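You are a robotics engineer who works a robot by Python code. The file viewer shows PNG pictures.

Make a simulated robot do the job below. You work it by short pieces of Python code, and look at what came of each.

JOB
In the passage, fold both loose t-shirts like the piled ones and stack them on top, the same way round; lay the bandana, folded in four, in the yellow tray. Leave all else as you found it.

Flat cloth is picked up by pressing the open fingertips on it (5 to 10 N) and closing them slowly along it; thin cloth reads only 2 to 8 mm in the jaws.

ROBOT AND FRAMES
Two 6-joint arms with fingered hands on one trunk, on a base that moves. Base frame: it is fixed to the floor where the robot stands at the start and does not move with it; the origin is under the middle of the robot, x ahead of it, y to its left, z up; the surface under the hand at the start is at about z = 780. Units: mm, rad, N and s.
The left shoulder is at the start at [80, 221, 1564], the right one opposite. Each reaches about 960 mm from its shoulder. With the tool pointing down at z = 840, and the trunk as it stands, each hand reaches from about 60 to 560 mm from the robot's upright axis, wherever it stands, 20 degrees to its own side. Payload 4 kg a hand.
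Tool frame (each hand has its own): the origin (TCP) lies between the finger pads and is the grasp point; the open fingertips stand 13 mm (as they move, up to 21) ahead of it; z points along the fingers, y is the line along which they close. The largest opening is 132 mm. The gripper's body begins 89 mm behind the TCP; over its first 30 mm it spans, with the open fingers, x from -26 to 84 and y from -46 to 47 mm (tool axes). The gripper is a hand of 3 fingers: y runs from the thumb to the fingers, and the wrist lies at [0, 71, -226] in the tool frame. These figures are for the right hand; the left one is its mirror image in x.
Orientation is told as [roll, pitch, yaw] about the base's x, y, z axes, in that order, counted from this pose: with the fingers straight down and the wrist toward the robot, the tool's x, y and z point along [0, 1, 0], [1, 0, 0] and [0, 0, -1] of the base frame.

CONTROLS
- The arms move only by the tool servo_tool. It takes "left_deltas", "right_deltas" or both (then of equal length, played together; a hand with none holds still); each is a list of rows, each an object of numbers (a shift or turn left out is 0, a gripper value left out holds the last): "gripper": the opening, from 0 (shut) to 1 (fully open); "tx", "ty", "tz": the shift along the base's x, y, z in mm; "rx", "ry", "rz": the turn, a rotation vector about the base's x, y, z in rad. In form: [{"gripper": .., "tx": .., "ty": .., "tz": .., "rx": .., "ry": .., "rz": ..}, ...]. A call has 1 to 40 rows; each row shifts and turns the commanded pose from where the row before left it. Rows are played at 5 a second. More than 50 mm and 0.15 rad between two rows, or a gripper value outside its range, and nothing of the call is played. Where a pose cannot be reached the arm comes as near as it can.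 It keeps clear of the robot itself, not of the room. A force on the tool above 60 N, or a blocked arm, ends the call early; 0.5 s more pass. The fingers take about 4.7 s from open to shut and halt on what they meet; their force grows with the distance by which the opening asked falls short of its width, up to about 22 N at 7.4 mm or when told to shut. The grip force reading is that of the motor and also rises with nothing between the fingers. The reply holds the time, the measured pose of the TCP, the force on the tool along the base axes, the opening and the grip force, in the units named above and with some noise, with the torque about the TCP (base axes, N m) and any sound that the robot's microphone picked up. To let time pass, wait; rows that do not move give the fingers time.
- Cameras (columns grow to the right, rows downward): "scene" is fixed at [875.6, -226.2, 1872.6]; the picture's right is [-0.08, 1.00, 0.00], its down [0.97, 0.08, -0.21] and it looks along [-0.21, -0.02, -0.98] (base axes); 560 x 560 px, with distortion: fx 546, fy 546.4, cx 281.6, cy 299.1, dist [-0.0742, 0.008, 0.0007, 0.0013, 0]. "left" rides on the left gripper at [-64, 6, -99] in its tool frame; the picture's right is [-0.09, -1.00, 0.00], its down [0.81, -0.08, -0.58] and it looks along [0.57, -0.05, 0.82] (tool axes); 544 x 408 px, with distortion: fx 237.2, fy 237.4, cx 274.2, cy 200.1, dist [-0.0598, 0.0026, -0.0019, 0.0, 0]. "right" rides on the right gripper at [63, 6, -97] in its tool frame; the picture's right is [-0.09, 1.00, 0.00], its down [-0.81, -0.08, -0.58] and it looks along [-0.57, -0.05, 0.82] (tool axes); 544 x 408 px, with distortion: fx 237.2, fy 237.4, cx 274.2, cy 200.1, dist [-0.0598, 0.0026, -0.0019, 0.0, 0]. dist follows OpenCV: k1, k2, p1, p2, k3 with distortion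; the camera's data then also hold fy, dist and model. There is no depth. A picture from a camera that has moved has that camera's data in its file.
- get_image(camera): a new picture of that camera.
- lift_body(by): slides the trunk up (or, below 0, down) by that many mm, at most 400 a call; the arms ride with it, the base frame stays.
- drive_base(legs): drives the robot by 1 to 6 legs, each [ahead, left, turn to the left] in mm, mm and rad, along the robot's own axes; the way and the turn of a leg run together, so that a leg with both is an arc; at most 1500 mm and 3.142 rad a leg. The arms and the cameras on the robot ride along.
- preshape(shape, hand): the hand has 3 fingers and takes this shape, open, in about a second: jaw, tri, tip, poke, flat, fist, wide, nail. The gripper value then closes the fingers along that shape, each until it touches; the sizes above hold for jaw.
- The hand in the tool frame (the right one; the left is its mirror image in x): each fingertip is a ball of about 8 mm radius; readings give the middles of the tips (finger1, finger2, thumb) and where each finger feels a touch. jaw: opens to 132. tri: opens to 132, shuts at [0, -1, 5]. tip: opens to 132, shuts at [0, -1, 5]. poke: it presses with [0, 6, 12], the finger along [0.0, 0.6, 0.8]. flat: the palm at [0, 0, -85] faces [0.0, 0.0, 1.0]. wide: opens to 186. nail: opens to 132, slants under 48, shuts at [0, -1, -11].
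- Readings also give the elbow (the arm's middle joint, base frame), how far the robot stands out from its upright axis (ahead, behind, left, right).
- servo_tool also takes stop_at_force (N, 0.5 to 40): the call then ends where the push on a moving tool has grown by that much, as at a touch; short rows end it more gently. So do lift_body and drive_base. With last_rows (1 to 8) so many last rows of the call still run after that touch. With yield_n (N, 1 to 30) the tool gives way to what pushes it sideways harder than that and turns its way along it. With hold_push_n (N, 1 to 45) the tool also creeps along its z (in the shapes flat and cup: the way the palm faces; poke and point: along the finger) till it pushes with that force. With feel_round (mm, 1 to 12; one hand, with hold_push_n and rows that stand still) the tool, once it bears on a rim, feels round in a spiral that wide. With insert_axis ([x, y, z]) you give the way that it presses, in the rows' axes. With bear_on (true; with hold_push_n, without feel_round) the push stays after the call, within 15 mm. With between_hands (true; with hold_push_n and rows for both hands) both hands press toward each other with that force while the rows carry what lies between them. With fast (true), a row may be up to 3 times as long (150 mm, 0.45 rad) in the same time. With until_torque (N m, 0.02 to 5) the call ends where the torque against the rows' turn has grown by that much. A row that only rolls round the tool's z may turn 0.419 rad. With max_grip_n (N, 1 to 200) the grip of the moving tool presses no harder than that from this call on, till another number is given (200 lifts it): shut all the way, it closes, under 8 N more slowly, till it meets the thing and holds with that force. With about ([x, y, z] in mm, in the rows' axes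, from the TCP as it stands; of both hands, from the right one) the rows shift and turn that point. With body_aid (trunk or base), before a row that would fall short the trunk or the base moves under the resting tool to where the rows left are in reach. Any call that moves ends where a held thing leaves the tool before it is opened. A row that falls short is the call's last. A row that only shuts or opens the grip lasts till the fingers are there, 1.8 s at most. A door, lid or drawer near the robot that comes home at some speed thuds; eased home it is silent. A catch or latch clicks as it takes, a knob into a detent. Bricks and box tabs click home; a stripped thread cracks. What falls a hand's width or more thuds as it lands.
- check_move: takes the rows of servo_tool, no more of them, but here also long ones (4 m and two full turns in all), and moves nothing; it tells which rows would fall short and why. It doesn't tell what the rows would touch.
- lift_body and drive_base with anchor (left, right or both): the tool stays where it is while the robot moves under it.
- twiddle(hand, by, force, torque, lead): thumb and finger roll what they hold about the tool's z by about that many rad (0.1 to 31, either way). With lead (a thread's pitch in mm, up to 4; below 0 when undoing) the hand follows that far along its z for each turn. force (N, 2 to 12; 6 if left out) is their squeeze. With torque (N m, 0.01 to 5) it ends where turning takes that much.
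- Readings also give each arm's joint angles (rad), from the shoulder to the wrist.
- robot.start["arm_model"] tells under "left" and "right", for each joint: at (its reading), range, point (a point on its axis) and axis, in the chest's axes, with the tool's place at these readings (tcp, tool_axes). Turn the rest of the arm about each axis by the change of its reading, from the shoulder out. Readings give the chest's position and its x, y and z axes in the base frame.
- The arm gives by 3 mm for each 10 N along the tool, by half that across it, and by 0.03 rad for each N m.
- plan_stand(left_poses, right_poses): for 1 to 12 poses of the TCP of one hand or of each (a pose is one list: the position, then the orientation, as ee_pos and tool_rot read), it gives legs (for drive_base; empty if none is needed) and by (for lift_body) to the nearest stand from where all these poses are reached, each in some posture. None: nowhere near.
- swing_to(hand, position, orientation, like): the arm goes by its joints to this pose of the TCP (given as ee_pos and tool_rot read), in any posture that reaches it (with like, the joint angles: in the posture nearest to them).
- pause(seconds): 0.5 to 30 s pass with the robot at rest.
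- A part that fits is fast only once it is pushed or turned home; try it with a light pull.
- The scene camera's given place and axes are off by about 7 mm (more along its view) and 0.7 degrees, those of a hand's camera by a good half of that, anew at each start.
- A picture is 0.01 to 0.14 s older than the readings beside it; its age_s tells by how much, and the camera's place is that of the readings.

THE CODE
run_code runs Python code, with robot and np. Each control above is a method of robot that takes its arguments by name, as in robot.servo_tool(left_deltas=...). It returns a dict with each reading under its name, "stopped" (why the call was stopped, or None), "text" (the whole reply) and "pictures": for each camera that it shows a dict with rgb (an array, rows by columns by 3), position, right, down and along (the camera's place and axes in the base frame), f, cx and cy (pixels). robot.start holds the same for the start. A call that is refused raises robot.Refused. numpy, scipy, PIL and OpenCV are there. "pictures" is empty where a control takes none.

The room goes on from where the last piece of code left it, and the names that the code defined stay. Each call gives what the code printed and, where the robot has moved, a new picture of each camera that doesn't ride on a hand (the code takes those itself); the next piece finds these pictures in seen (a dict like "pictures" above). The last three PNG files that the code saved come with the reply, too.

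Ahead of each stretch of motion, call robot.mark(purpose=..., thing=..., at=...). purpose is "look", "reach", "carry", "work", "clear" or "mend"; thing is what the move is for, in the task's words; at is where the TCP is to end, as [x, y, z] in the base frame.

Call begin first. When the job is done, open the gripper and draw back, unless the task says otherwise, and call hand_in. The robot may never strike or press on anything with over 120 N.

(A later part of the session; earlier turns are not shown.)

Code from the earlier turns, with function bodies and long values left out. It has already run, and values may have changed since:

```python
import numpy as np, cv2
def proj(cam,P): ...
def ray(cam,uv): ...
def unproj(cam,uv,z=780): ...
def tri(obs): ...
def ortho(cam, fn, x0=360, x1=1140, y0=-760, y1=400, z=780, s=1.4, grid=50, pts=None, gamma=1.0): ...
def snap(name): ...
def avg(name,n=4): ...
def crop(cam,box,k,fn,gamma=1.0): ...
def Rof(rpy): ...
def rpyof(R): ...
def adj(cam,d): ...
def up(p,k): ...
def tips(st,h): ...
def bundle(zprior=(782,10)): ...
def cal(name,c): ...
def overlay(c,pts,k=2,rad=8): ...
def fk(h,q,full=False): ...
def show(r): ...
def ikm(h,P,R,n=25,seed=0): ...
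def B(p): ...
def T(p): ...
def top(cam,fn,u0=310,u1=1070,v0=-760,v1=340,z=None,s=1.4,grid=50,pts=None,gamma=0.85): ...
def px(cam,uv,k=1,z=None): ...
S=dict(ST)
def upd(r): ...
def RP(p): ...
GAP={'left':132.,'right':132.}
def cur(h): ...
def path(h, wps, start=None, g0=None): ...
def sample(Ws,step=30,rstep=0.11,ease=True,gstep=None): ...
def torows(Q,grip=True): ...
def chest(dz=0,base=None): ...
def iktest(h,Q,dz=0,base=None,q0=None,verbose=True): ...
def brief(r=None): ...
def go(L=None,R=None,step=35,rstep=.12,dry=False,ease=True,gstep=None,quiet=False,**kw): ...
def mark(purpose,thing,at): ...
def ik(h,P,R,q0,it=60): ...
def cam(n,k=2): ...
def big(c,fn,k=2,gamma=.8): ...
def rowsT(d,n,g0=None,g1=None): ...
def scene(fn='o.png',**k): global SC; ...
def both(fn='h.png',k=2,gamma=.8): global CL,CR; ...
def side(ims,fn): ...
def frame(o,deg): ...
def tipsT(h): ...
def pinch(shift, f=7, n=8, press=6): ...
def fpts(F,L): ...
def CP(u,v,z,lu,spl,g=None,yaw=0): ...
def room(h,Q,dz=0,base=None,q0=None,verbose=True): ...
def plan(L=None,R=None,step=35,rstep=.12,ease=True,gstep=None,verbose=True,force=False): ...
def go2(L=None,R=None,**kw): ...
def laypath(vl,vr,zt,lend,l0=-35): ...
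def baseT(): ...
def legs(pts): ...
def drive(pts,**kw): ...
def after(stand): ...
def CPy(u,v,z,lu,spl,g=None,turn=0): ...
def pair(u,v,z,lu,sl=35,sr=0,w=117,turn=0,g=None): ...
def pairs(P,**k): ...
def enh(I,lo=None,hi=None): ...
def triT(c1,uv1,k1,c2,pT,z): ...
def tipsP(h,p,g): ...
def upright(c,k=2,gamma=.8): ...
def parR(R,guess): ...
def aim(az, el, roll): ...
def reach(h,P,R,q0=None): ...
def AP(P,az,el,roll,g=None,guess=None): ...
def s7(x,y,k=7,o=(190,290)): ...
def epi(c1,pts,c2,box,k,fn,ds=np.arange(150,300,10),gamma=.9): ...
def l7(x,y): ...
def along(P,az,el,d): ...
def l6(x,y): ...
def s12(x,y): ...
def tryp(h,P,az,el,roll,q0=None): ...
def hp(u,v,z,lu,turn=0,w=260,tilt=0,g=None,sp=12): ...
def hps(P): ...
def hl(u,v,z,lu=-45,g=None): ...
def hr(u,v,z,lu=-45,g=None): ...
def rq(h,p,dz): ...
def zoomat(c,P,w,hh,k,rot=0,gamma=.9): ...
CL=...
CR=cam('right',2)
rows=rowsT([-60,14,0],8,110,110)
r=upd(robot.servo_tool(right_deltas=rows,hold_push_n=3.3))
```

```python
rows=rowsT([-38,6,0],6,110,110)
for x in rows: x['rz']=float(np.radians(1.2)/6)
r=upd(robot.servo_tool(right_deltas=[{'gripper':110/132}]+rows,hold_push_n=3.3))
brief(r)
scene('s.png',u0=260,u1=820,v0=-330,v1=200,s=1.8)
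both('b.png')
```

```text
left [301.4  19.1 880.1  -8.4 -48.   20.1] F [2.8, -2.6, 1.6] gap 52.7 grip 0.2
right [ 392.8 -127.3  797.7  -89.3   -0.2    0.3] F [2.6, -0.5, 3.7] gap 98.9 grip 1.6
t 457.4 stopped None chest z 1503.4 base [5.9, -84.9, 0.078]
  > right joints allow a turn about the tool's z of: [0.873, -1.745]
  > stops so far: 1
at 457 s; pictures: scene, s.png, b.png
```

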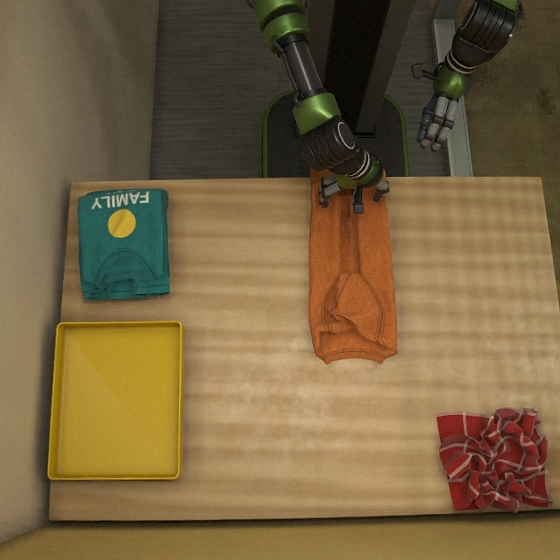

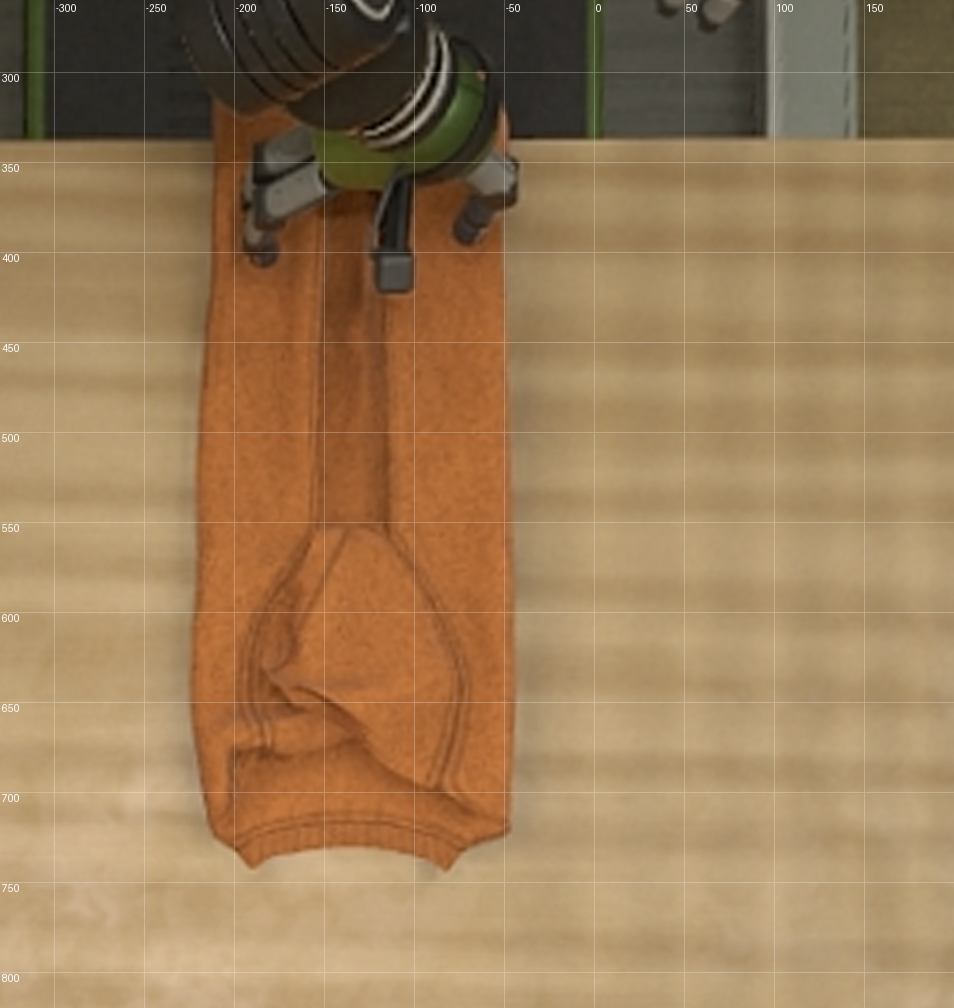

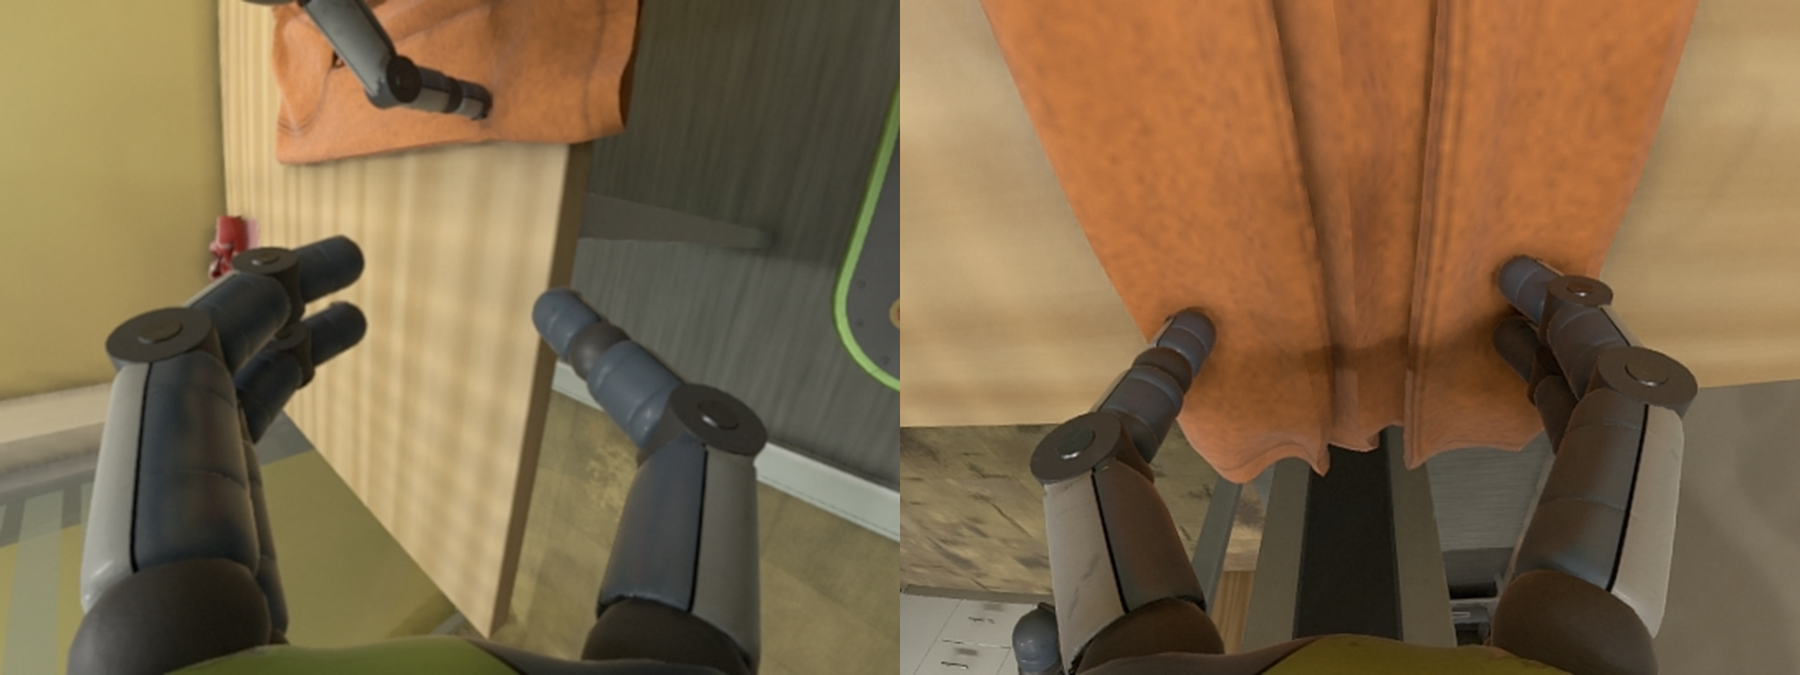

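```python
r=upd(robot.servo_tool(right_deltas=[{'gripper':114/132}]*2))
GAP['right']=114
vc=-130
Lp=CP(272,vc+58,800,-62,18,56);Rp=CP(272,vc-58,800,-62,-14,56)
L=[CP(298,18,878,-50,18,55),CP(290,5,865,-53,18,56),CP(278,-25,840,-57,18,56),CP(268,-55,815,-61,18,56),Lp]
R=[[392,-128,825,-89,-2,0,112],[365,-150,870,-62,-18,-4,95],CP(310,-185,868,-42,-12,75,-25),CP(270,-192,828,-57,-14,60,-5),Rp]
print(plan(L,R,step=35,rstep=.14))
```

```text
20 rows every row is in reach
left ROOM! bad [] elbow v 220..303 u -114..39 z>1153 | wrist v -2..88 u 114..183 z>963 | cam v>-117 | j3>1.59 j5<1.12 j6<1.28
right OK bad [] elbow v -478..-305 u -110..82 z>1125 | wrist v -261..-197 u 112..393 z>965 | cam v>-140 | j3>1.47 j5<1.43 j6<1.73
False
at 460 s; pictures: scene
```

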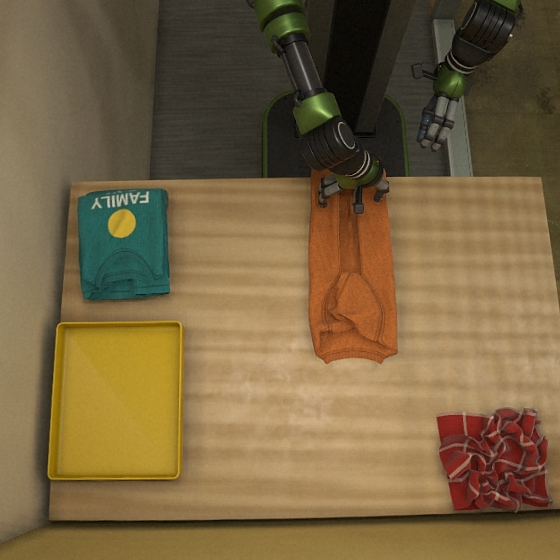

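```python
for (u,z,lu,sp) in ((272,800,-62,18),(285,795,-62,18),(285,795,-58,18),(278,800,-56,18),(278,800,-56,14),(278,800,-56,22),(327,786,-62,18)):
    Q=np.array([cur('left').tolist()+[50],CP(u,vc+58,z,lu,sp,50)],float)
    Qs=sample({'left':Q},35,.12,True,None)['left']
    print(u,z,lu,sp,end=' ');room('left',Qs)
```

```text
272 800 -62 18 left OK bad [] elbow v 220..289 u -114..39 z>1153 | wrist v -2..88 u 116..183 z>963 | cam v>-117 | j3>1.59 j5<1.12 j6<1.28
285 795 -62 18 left OK bad [] elbow v 220..279 u -114..29 z>1151 | wrist v -2..88 u 129..183 z>958 | cam v>-117 | j3>1.56 j5<1.12 j6<1.18
285 795 -58 18 left OK bad [] elbow v 220..274 u -114..19 z>1152 | wrist v -2..88 u 140..183 z>969 | cam v>-117 | j3>1.60 j5<1.12 j6<1.03
278 800 -56 18 left OK bad [] elbow v 220..277 u -114..17 z>1154 | wrist v -2..88 u 140..183 z>979 | cam v>-117 | j3>1.64 j5<1.12 j6<1.00
278 800 -56 14 left OK bad [] elbow v 220..277 u -114..29 z>1150 | wrist v -17..88 u 136..183 z>981 | cam v>-125 | j3>1.64 j5<1.12 j6<1.13
278 800 -56 22 left OK bad [] elbow v 220..274 u -114..4 z>1157 | wrist v 13..88 u 144..183 z>976 | cam v>-109 | j3>1.64 j5<1.12 j6<0.84
327 786 -62 18 left OK bad [] elbow v 220..253 u -114..11 z>1143 | wrist v -2..88 u 171..183 z>949 | cam v>-117 | j3>1.50 j5<1.12 j6<0.88
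at 460 s; pictures: none, as the robot has not moved
```

```python
Lp=CP(284,vc+58,795,-60,18,56);Rp=CP(284,vc-58,795,-60,-14,56)
L=[CP(300,15,878,-50,18,55),CP(296,0,865,-52,18,56),CP(288,-30,842,-55,18,56),CP(282,-60,815,-58,18,56),Lp]
R=[[392,-128,825,-89,-2,0,112],[365,-150,870,-62,-18,-4,95],CP(312,-185,870,-42,-12,75,-25),CP(281,-190,828,-55,-14,60,-5),Rp]
mark('reach','orange t-shirt hem',[327,vc,786])
go2(L,R,step=35,rstep=.14)
scene('s.png',u0=220,u1=800,v0=-330,v1=100,s=1.8)
both('b.png')
print(tipsT('left'),tipsT('right'))
```

```text
left [283.3 -72.3 795.4 -10.1 -58.   21.5] F [3.5, -2.6, 2.1] gap 54.7 grip 0.1
right [ 282.6 -188.5  791.9    8.2  -58.7  -16.9] F [-2.2, 1.4, 1.7] gap 55.1 grip 0.2
t 464.4 stopped None chest z 1503.4 base [5.9, -84.9, 0.078]
  > left joints allow a turn about the tool's z of: [4.538, -0.698]
  > right joints allow a turn about the tool's z of: [1.92, -2.967]
  > stops so far: 1
[[301.509 -85.224 826.515]
 [308.828 -62.118 822.188]
 [268.621 -73.707 763.231]] [[ 301.88  -175.23   820.832]
 [ 307.344 -198.882  818.314]
 [ 267.17  -187.386  757.76 ]]
at 464 s; pictures: scene, s.png, b.png
```

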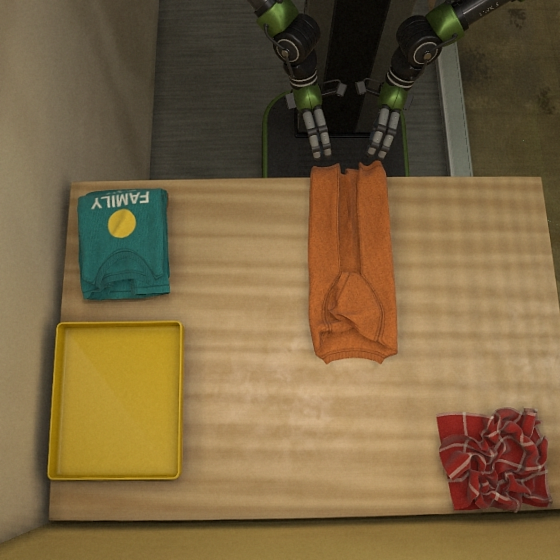

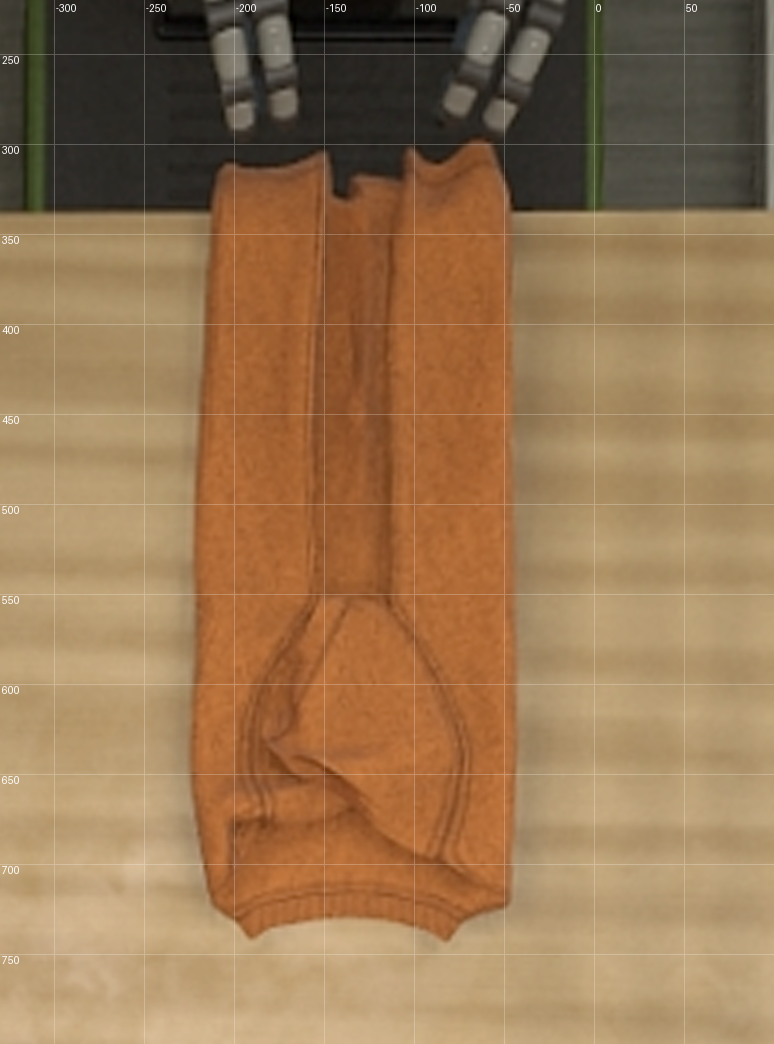

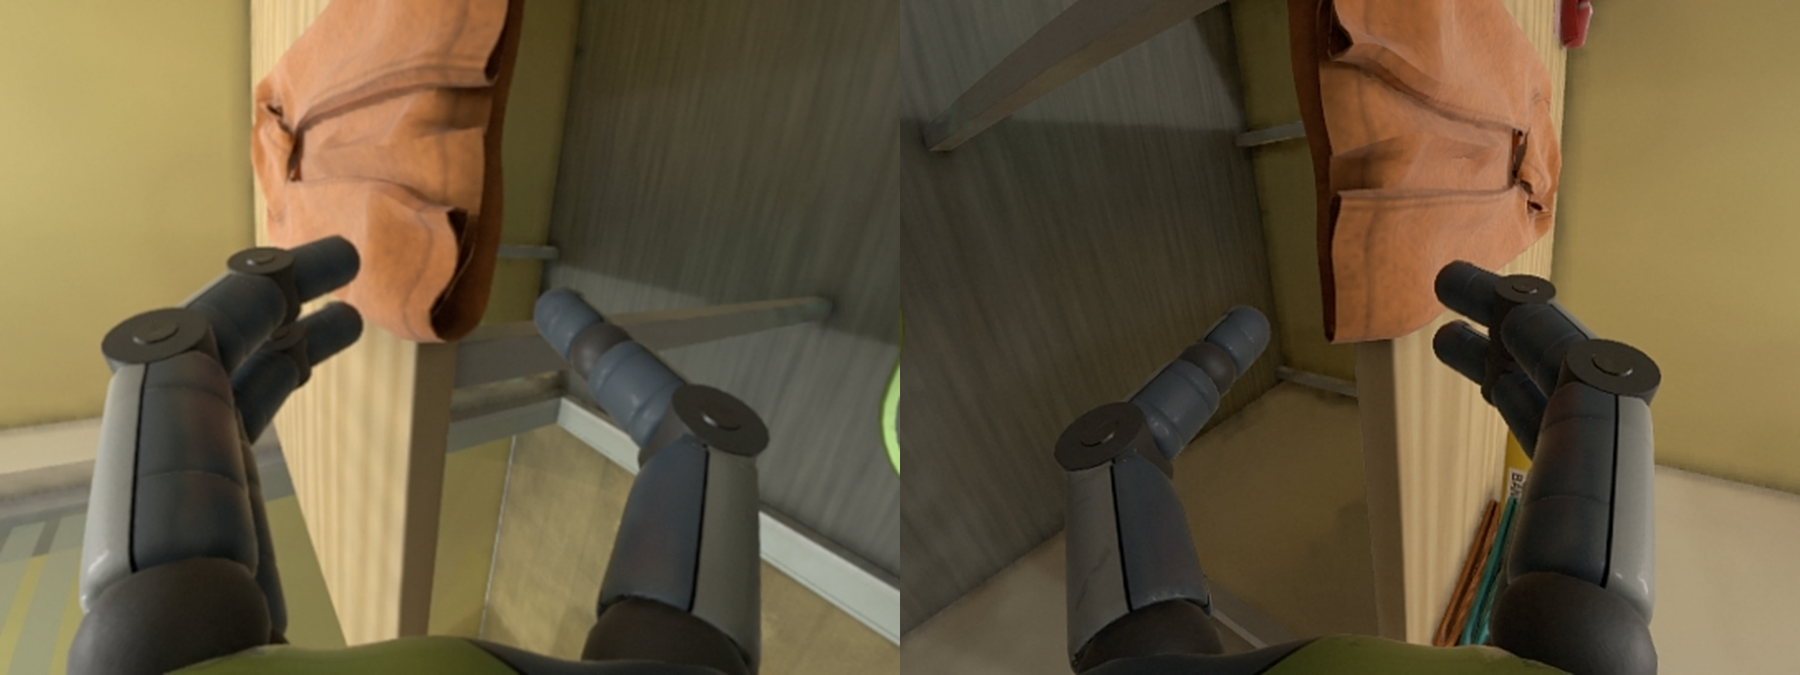

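```python
k=900/544
for nm,a,b in (('Rflap inner',(489,82),(1338-900,195)),('Lflap inner',(466,210),(1335-900,57))):
    P,e=tri([(CL,up(a,k)),(CR,up(b,k))]);print(nm,T(P).round(0),np.round(e,1))
pts=[up(p,k) for p in((503,150),(499,230),(488,295),(515,50),(522,5))]
epi(CL,pts,CR,(200,0,340,230),5,'e.png',ds=np.arange(100,220,10),gamma=.7)
crop(CL,(220,0,360,230),5,'l.png',.7)
for p in pts:
    d=ray(CL,p);print([T(np.array(CL['position'])+dd*d).round(0).tolist() for dd in(120,140,160,180)])
```

```text
Rflap inner [ 313. -147.  771.] [0.6 0.6]
Lflap inner [ 310. -103.  777.] [0.5 0.5]
[[281.0, -120.0, 786.0], [296.0, -123.0, 774.0], [312.0, -126.0, 762.0], [328.0, -129.0, 750.0]]
[[281.0, -98.0, 784.0], [296.0, -97.0, 771.0], [312.0, -97.0, 759.0], [328.0, -96.0, 747.0]]
[[279.0, -79.0, 786.0], [295.0, -75.0, 774.0], [310.0, -71.0, 762.0], [326.0, -67.0, 750.0]]
[[276.0, -143.0, 789.0], [291.0, -150.0, 778.0], [306.0, -156.0, 766.0], [321.0, -163.0, 755.0]]
[[273.0, -152.0, 791.0], [287.0, -160.0, 780.0], [302.0, -168.0, 769.0], [316.0, -176.0, 758.0]]
at 464 s; pictures: e.png, l.png
```

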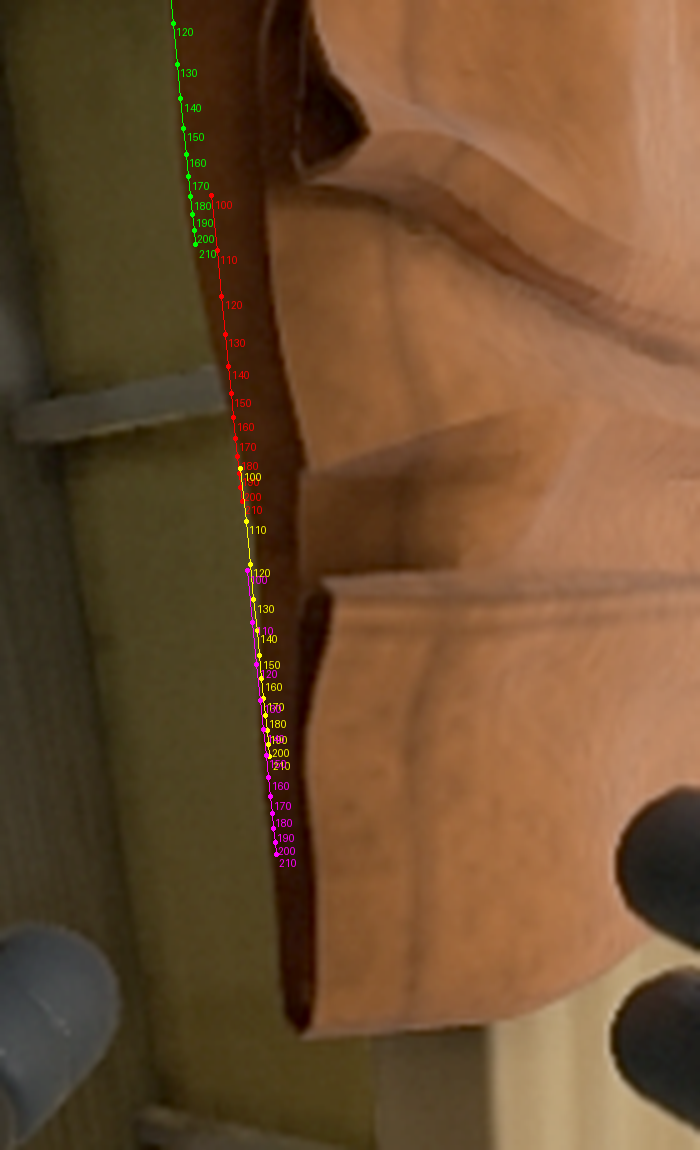

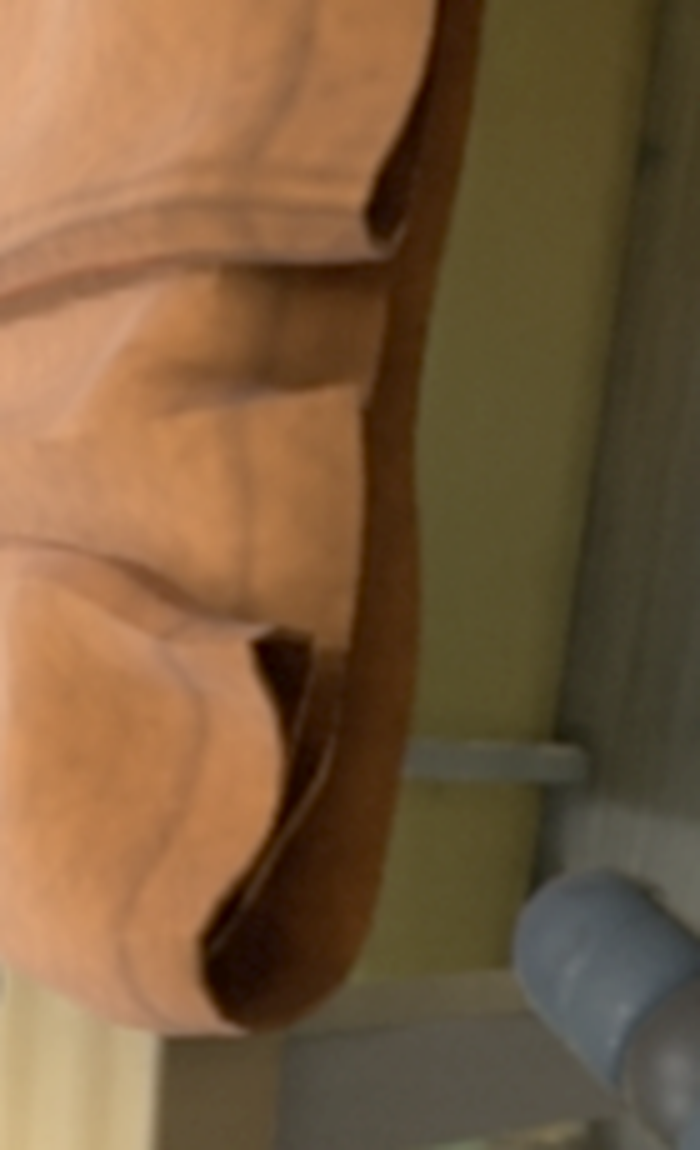

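```python
def TH_(u,v,z,lu,sp,g,gt=None):
    p=CP(0,0,0,lu,sp,g);gt=g if gt is None else gt
    off=T(RP(p)@np.array([0,-(gt/2+9),4.5]))
    p[:3]=list(np.array([u,v,z])-off);return p
vl,vr=-75,-185
L=[TH_(284,vl,742,-61,18,64),TH_(304,vl,736,-62,18,70)]
R=[TH_(284,vr,742,-61,-14,64),TH_(304,vr,736,-62,-14,70)]
print(np.round(np.array(L,float)),np.round(np.array(R,float)))
CL0,CR0=CL,CR
go2(L,R,step=18)
both('b.png')
print(tipsT('left'),tipsT('right'))
pts=[up(p,k) for p in((503,150),(499,230),(488,295),(515,50),(522,5))]
epi(CL0,pts,CL,(200,0,360,260),4,'e.png',ds=np.arange(130,220,10),gamma=.7)
```

```text
[[300. -74. 780. -11. -59.  22.  64.]
 [321. -74. 777. -11. -60.  22.  70.]] [[ 300. -186.  780.    8.  -60.  -17.   64.]
 [ 321. -186.  777.    8.  -61.  -17.   70.]]
left [321.1 -73.6 777.5 -11.2 -59.3  22. ] F [3.4, -2.7, 1.3] gap 69.7 grip 0.0
right [ 320.3 -186.   777.1    8.4  -60.1  -16.9] F [-2.9, 1.5, 1.3] gap 69.0 grip 0.2
t 466.1 stopped None chest z 1503.4 base [5.9, -84.9, 0.078]
  > left joints allow a turn about the tool's z of: [4.014, -0.524]
  > right joints allow a turn about the tool's z of: [2.269, -3.665]
  > stops so far: 1
[[342.089 -86.747 814.944]
 [348.449 -63.938 811.69 ]
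 [303.86  -74.194 736.354]] [[ 342.323 -173.245  814.254]
 [ 346.805 -196.084  811.784]
 [ 302.802 -184.875  737.435]]
at 466 s; pictures: scene, b.png, e.png
```

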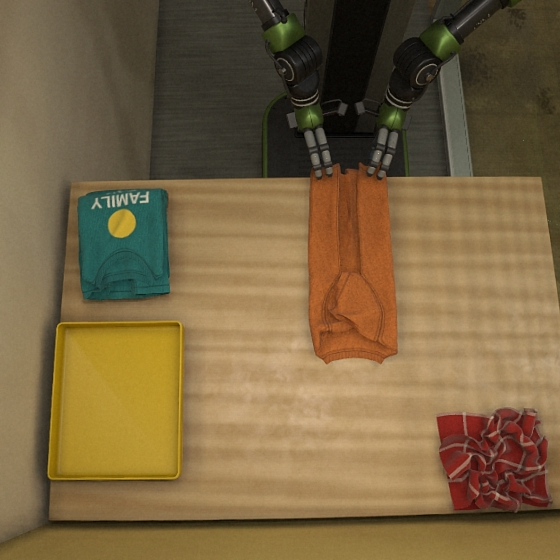

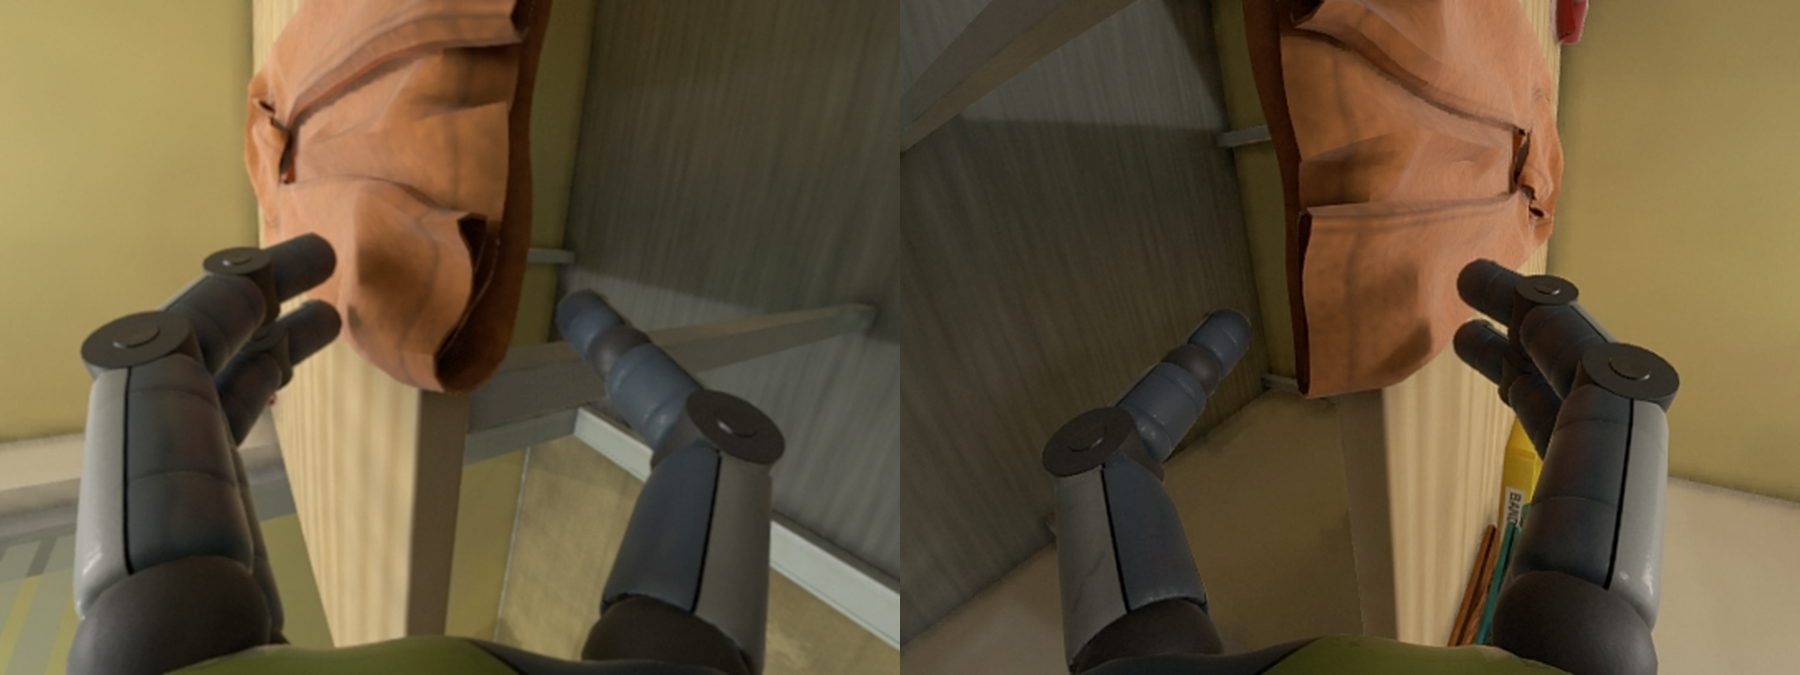

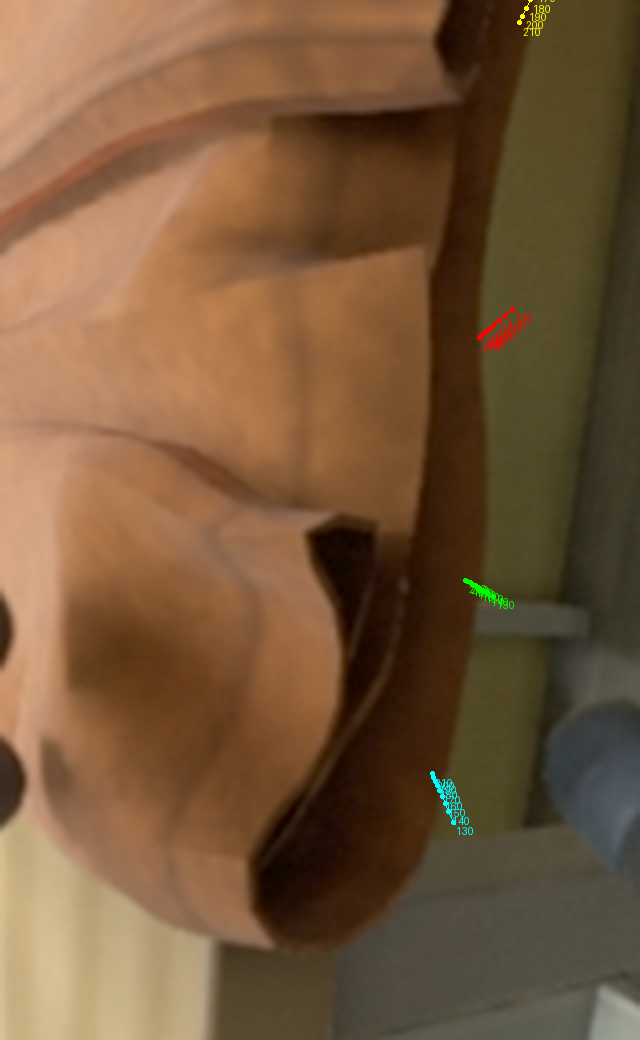

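```python
W=[(318,733,76),(332,733,76),(329,748,62),(327,764,46),(326.5,779,30),(326,787,18)]
L=[TH_(u,vl,z,-62,18,g) for u,z,g in W];R=[TH_(u,vr,z,-62,-14,g) for u,z,g in W]
print(np.round(np.array(L,float)))
go2(L,R,step=10,gstep=5.5)
both('b.png')
print(tipsT('left'),tipsT('right'))
scene('s.png',u0=220,u1=800,v0=-330,v1=100,s=1.8)
```

```text
[[336. -74. 777. -11. -60.  22.  76.]
 [350. -74. 777. -11. -60.  22.  76.]
 [344. -74. 785. -11. -60.  22.  62.]
 [338. -74. 794. -11. -60.  22.  46.]
 [334. -74. 802. -11. -60.  22.  30.]
 [331. -74. 805. -11. -60.  22.  18.]]
left [330.  -72.2 804.2 -10.6 -59.8  21.8] F [3.6, -2.1, 1.5] gap 16.7 grip 0.1
right [ 331.  -186.   804.7    8.6  -60.6  -17. ] F [-2.3, 1.9, 1.0] gap 18.4 grip 0.1
t 470.3 stopped None chest z 1503.4 base [5.9, -84.9, 0.078]
  > left joints allow a turn about the tool's z of: [4.014, -1.745]
  > right joints allow a turn about the tool's z of: [2.269, -3.491]
  > stops so far: 1
[[338.264 -84.236 818.679]
 [345.307 -62.53  814.978]
 [324.528 -73.103 785.852]] [[ 340.728 -172.44   818.067]
 [ 346.08  -195.998  815.441]
 [ 325.944 -184.615  787.471]]
at 470 s; pictures: scene, b.png, s.png
```

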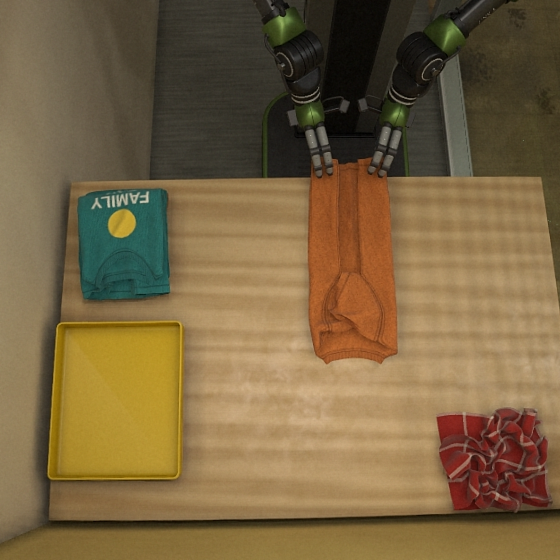

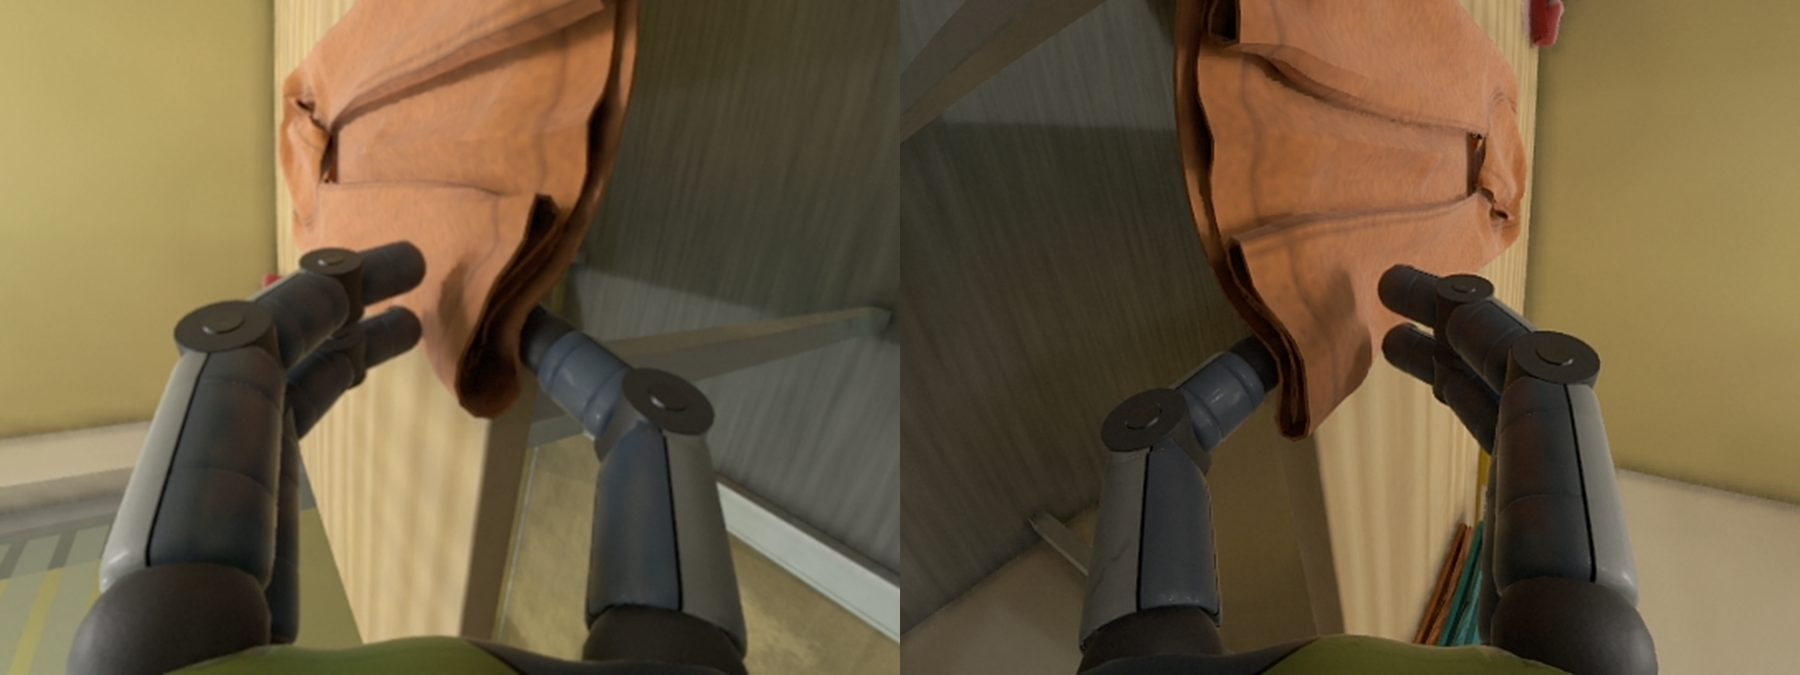

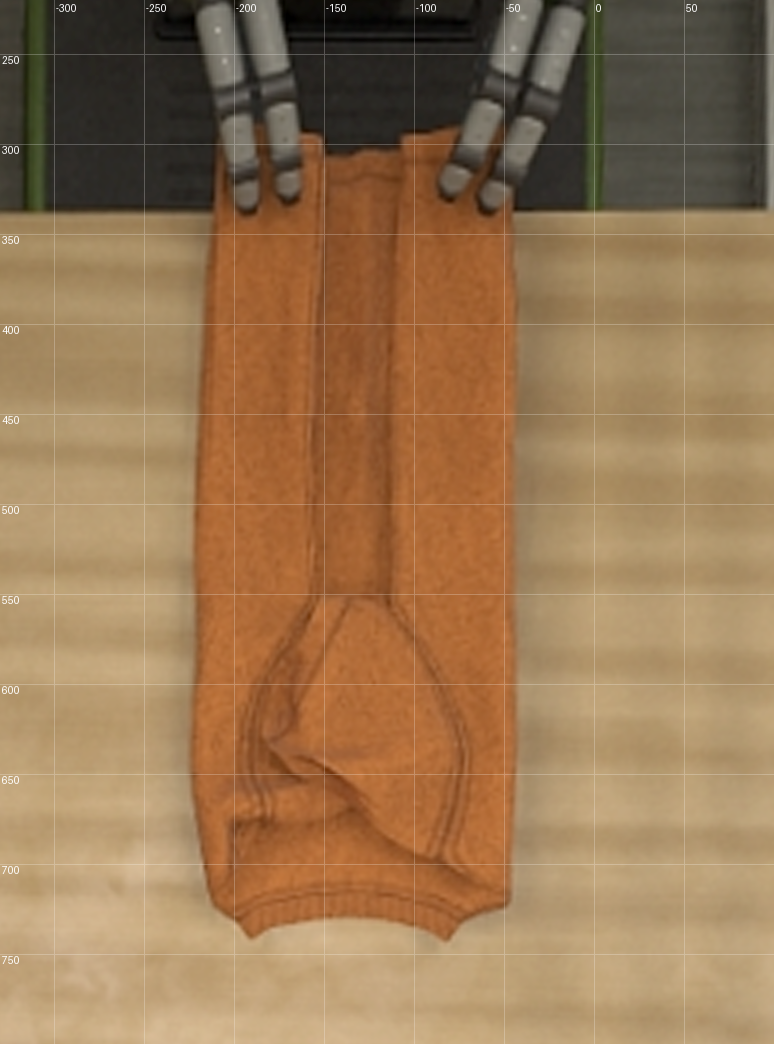

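```python
go2([CP(327,-73,803,-62,18,0)],[CP(328,-186,803,-62,-14,0)],gstep=4,quiet=True)
r=upd(robot.servo_tool(left_deltas=[{}]*2,right_deltas=[{}]*2));brief(r)
def PP(u,z,lu,g=None,vc=-129.5,w=114): return CP(u,vc+w/2,z,lu,18,g),CP(u,vc-w/2,z,lu,-14,g)
def PPs(W,**k):
    X=[PP(*w,**k) for w in W];return [x[0] for x in X],[x[1] for x in X]
L,R=PPs([(325,840,-58),(320,890,-50),(315,945,-42),(315,990,-36)])
mark('work','orange t-shirt, fold hem to collar',[315,-130,990])
go2(L,R,step=28)
scene('s.png',u0=220,u1=800,v0=-330,v1=100,s=1.8)
both('b.png')
```

```text
left [327.3 -73.4 803.3 -10.6 -59.8  21.8] F [4.1, -2.6, 1.4] gap 9.2 grip 21.9
right [ 327.7 -186.   802.8    8.3  -60.7  -17.3] F [-1.8, 1.8, 1.5] gap 8.5 grip 22.1
t 472.8 stopped None chest z 1503.4 base [5.9, -84.9, 0.078]
  > left_mean force: [3.99, -2.37, 1.4]
  > right_mean force: [-1.89, 1.77, 1.32]
  > left joints allow a turn about the tool's z of: [4.014, -0.698]
  > right joints allow a turn about the tool's z of: [2.269, -3.665]
  > stops so far: 1
left [314.7 -72.2 990.6  -6.5 -34.6  19.7] F [1.9, -2.0, 0.2] gap 9.2 grip 21.6
right [ 315.  -186.   990.5    4.8  -35.3  -15.2] F [-0.9, 0.7, 0.0] gap 8.2 grip 21.7
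t 475.3 stopped None chest z 1503.4 base [5.9, -84.9, 0.078]
  > left joints allow a turn about the tool's z of: [3.84, -2.094]
  > right joints allow a turn about the tool's z of: [5.411, -6.109]
  > stops so far: 1
at 475 s; pictures: scene, s.png, b.png
```

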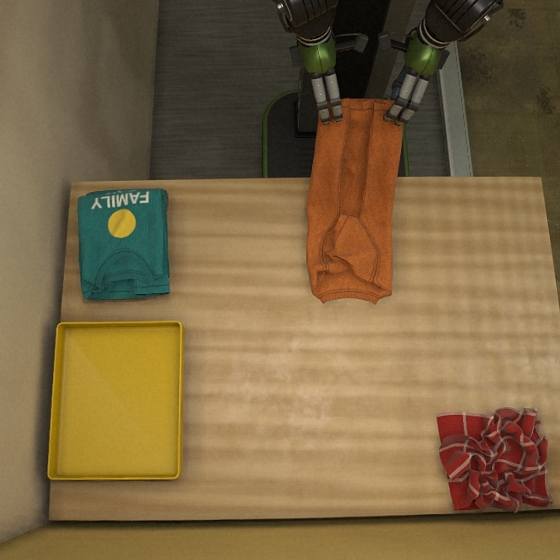

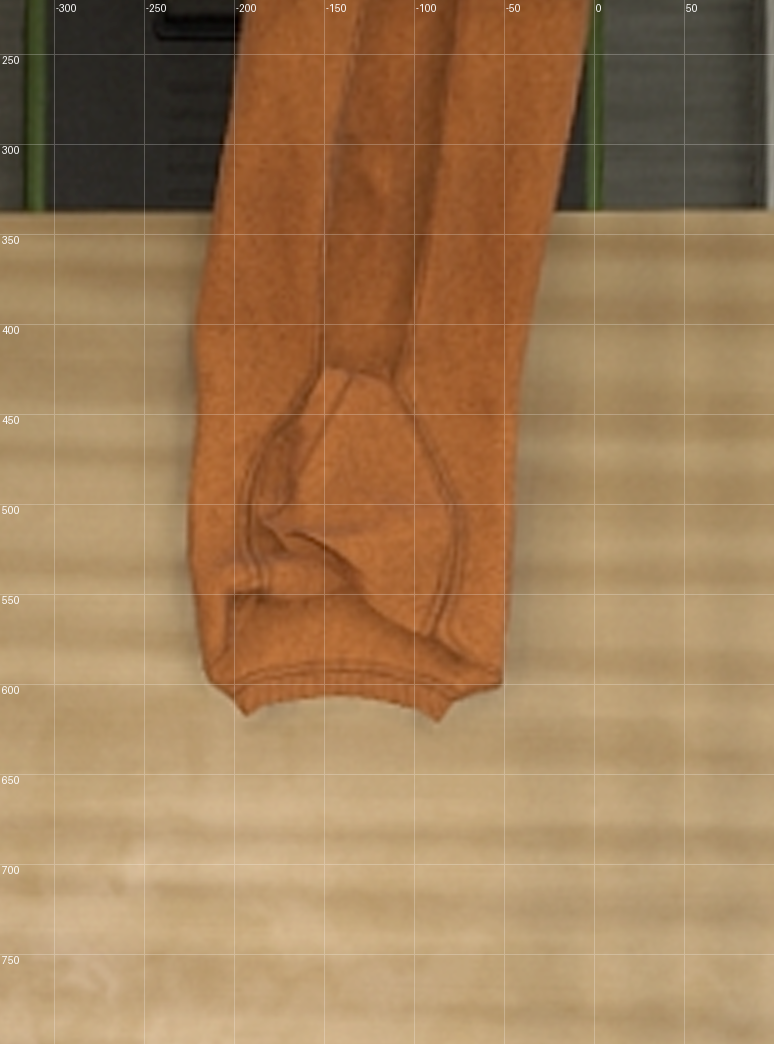

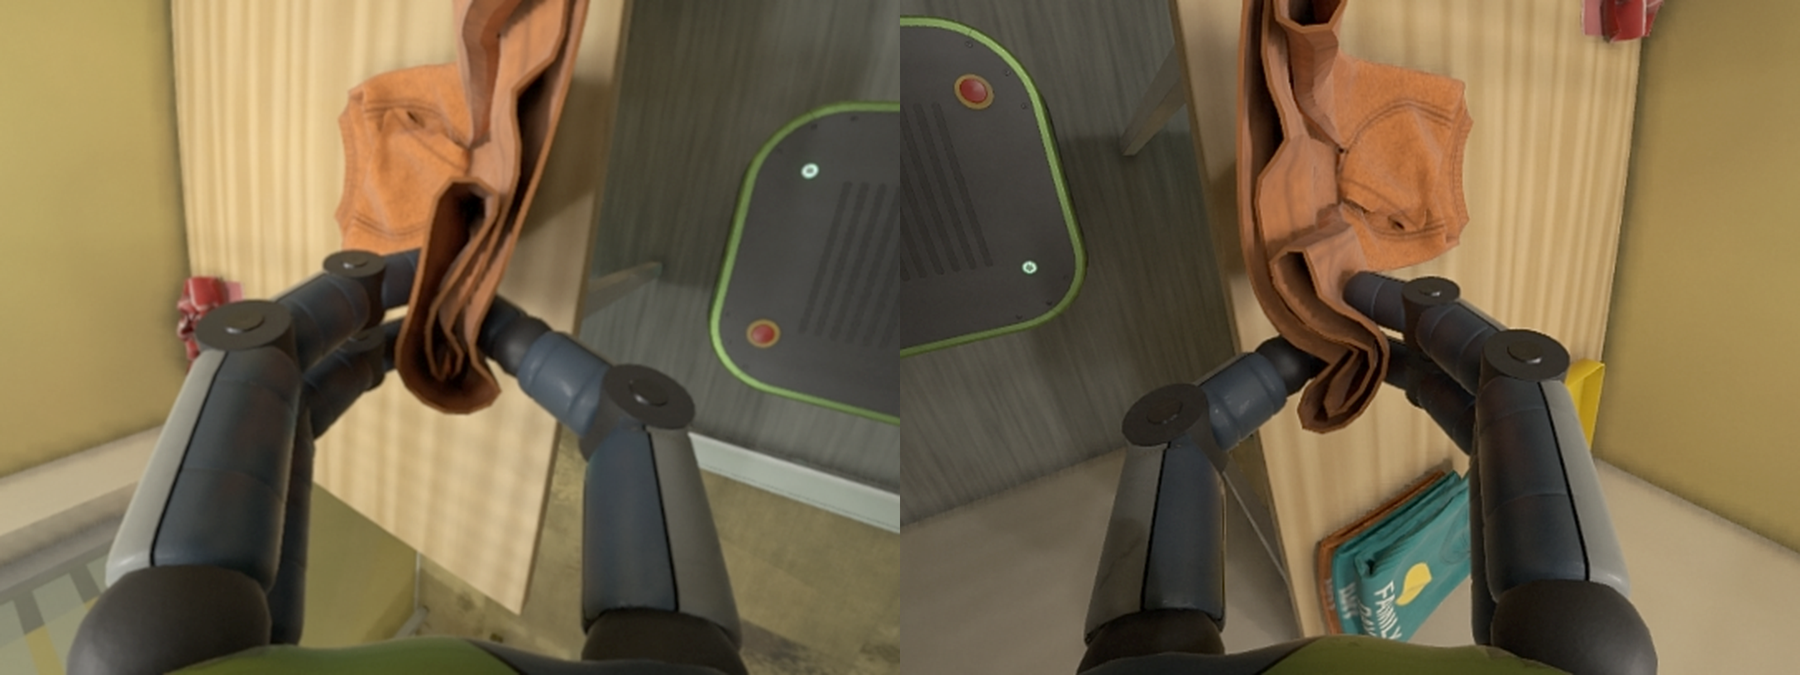

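```python
for (u,z) in ((400,975),(470,950),(520,900),(550,850),(562,820)):
    print(u,z,[(lu,rq('left',PP(u,z,lu,0,-136)[0],0).strip(),rq('right',PP(u,z,lu,0,-136)[1],0).strip()) for lu in (-38,-28,-18,-10,0,8)])
```

```text
400 975 [(-38, '2.10/1.78', '2.18/1.84'), (-28, '2.04/1.97', '-'), (-18, '-', '-'), (-10, '-', '-'), (0, '-', '-'), (8, '-', '-')]
470 950 [(-38, '1.88/1.74', '1.96/1.81'), (-28, '1.80/1.92', '1.88/2.01'), (-18, '-', '-'), (-10, '-', '-'), (0, '-', '-'), (8, '-', '-')]
520 900 [(-38, '1.60/1.60', '1.69/1.67'), (-28, '1.52/1.78', '1.60/1.86'), (-18, '1.39/1.92', '-'), (-10, '1.26/2.01', '-'), (0, '-', '-'), (8, '-', '-')]
550 850 [(-38, '1.34/1.45', '1.43/1.52'), (-28, '1.24/1.62', '1.34/1.70'), (-18, '1.09/1.75', '1.19/1.84'), (-10, '0.91/1.82', '1.02/1.92'), (0, '0.52/1.82', '0.71/1.96'), (8, '-', '-')]
562 820 [(-38, '1.18/1.35', '1.28/1.42'), (-28, '1.07/1.51', '1.17/1.59'), (-18, '0.88/1.62', '1.00/1.72'), (-10, '0.62/1.66', '0.79/1.78'), (0, '-', '-'), (8, '-', '-')]
at 475 s; pictures: none, as the robot has not moved
```

```python
W=[(360,984,-37),(410,970,-37),(460,948,-35),(505,915,-28),(535,878,-21),(552,845,-16)]
L=[];R=[]
for i,w in enumerate(W):
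    a,b=PP(*w,vc=-130-8*(i+1)/len(W));L.append(a);R.append(b)
go2(L,R,step=26)
scene('s.png',u0=300,u1=700,v0=-330,v1=60,s=2.4)
both('b.png')
```

```text
left [552.9 -80.9 843.9  -2.4 -15.3  17.8] F [0.7, -1.0, 0.7] gap 9.2 grip 21.3
right [ 552.  -195.   844.3    2.   -15.7  -14. ] F [0.0, 0.5, 0.7] gap 8.2 grip 21.8
t 478.7 stopped None chest z 1503.4 base [5.9, -84.9, 0.078]
  > left joints allow a turn about the tool's z of: [3.142, -2.618]
  > right joints allow a turn about the tool's z of: [2.793, -2.967]
  > stops so far: 1
at 479 s; pictures: scene, s.png, b.png
```

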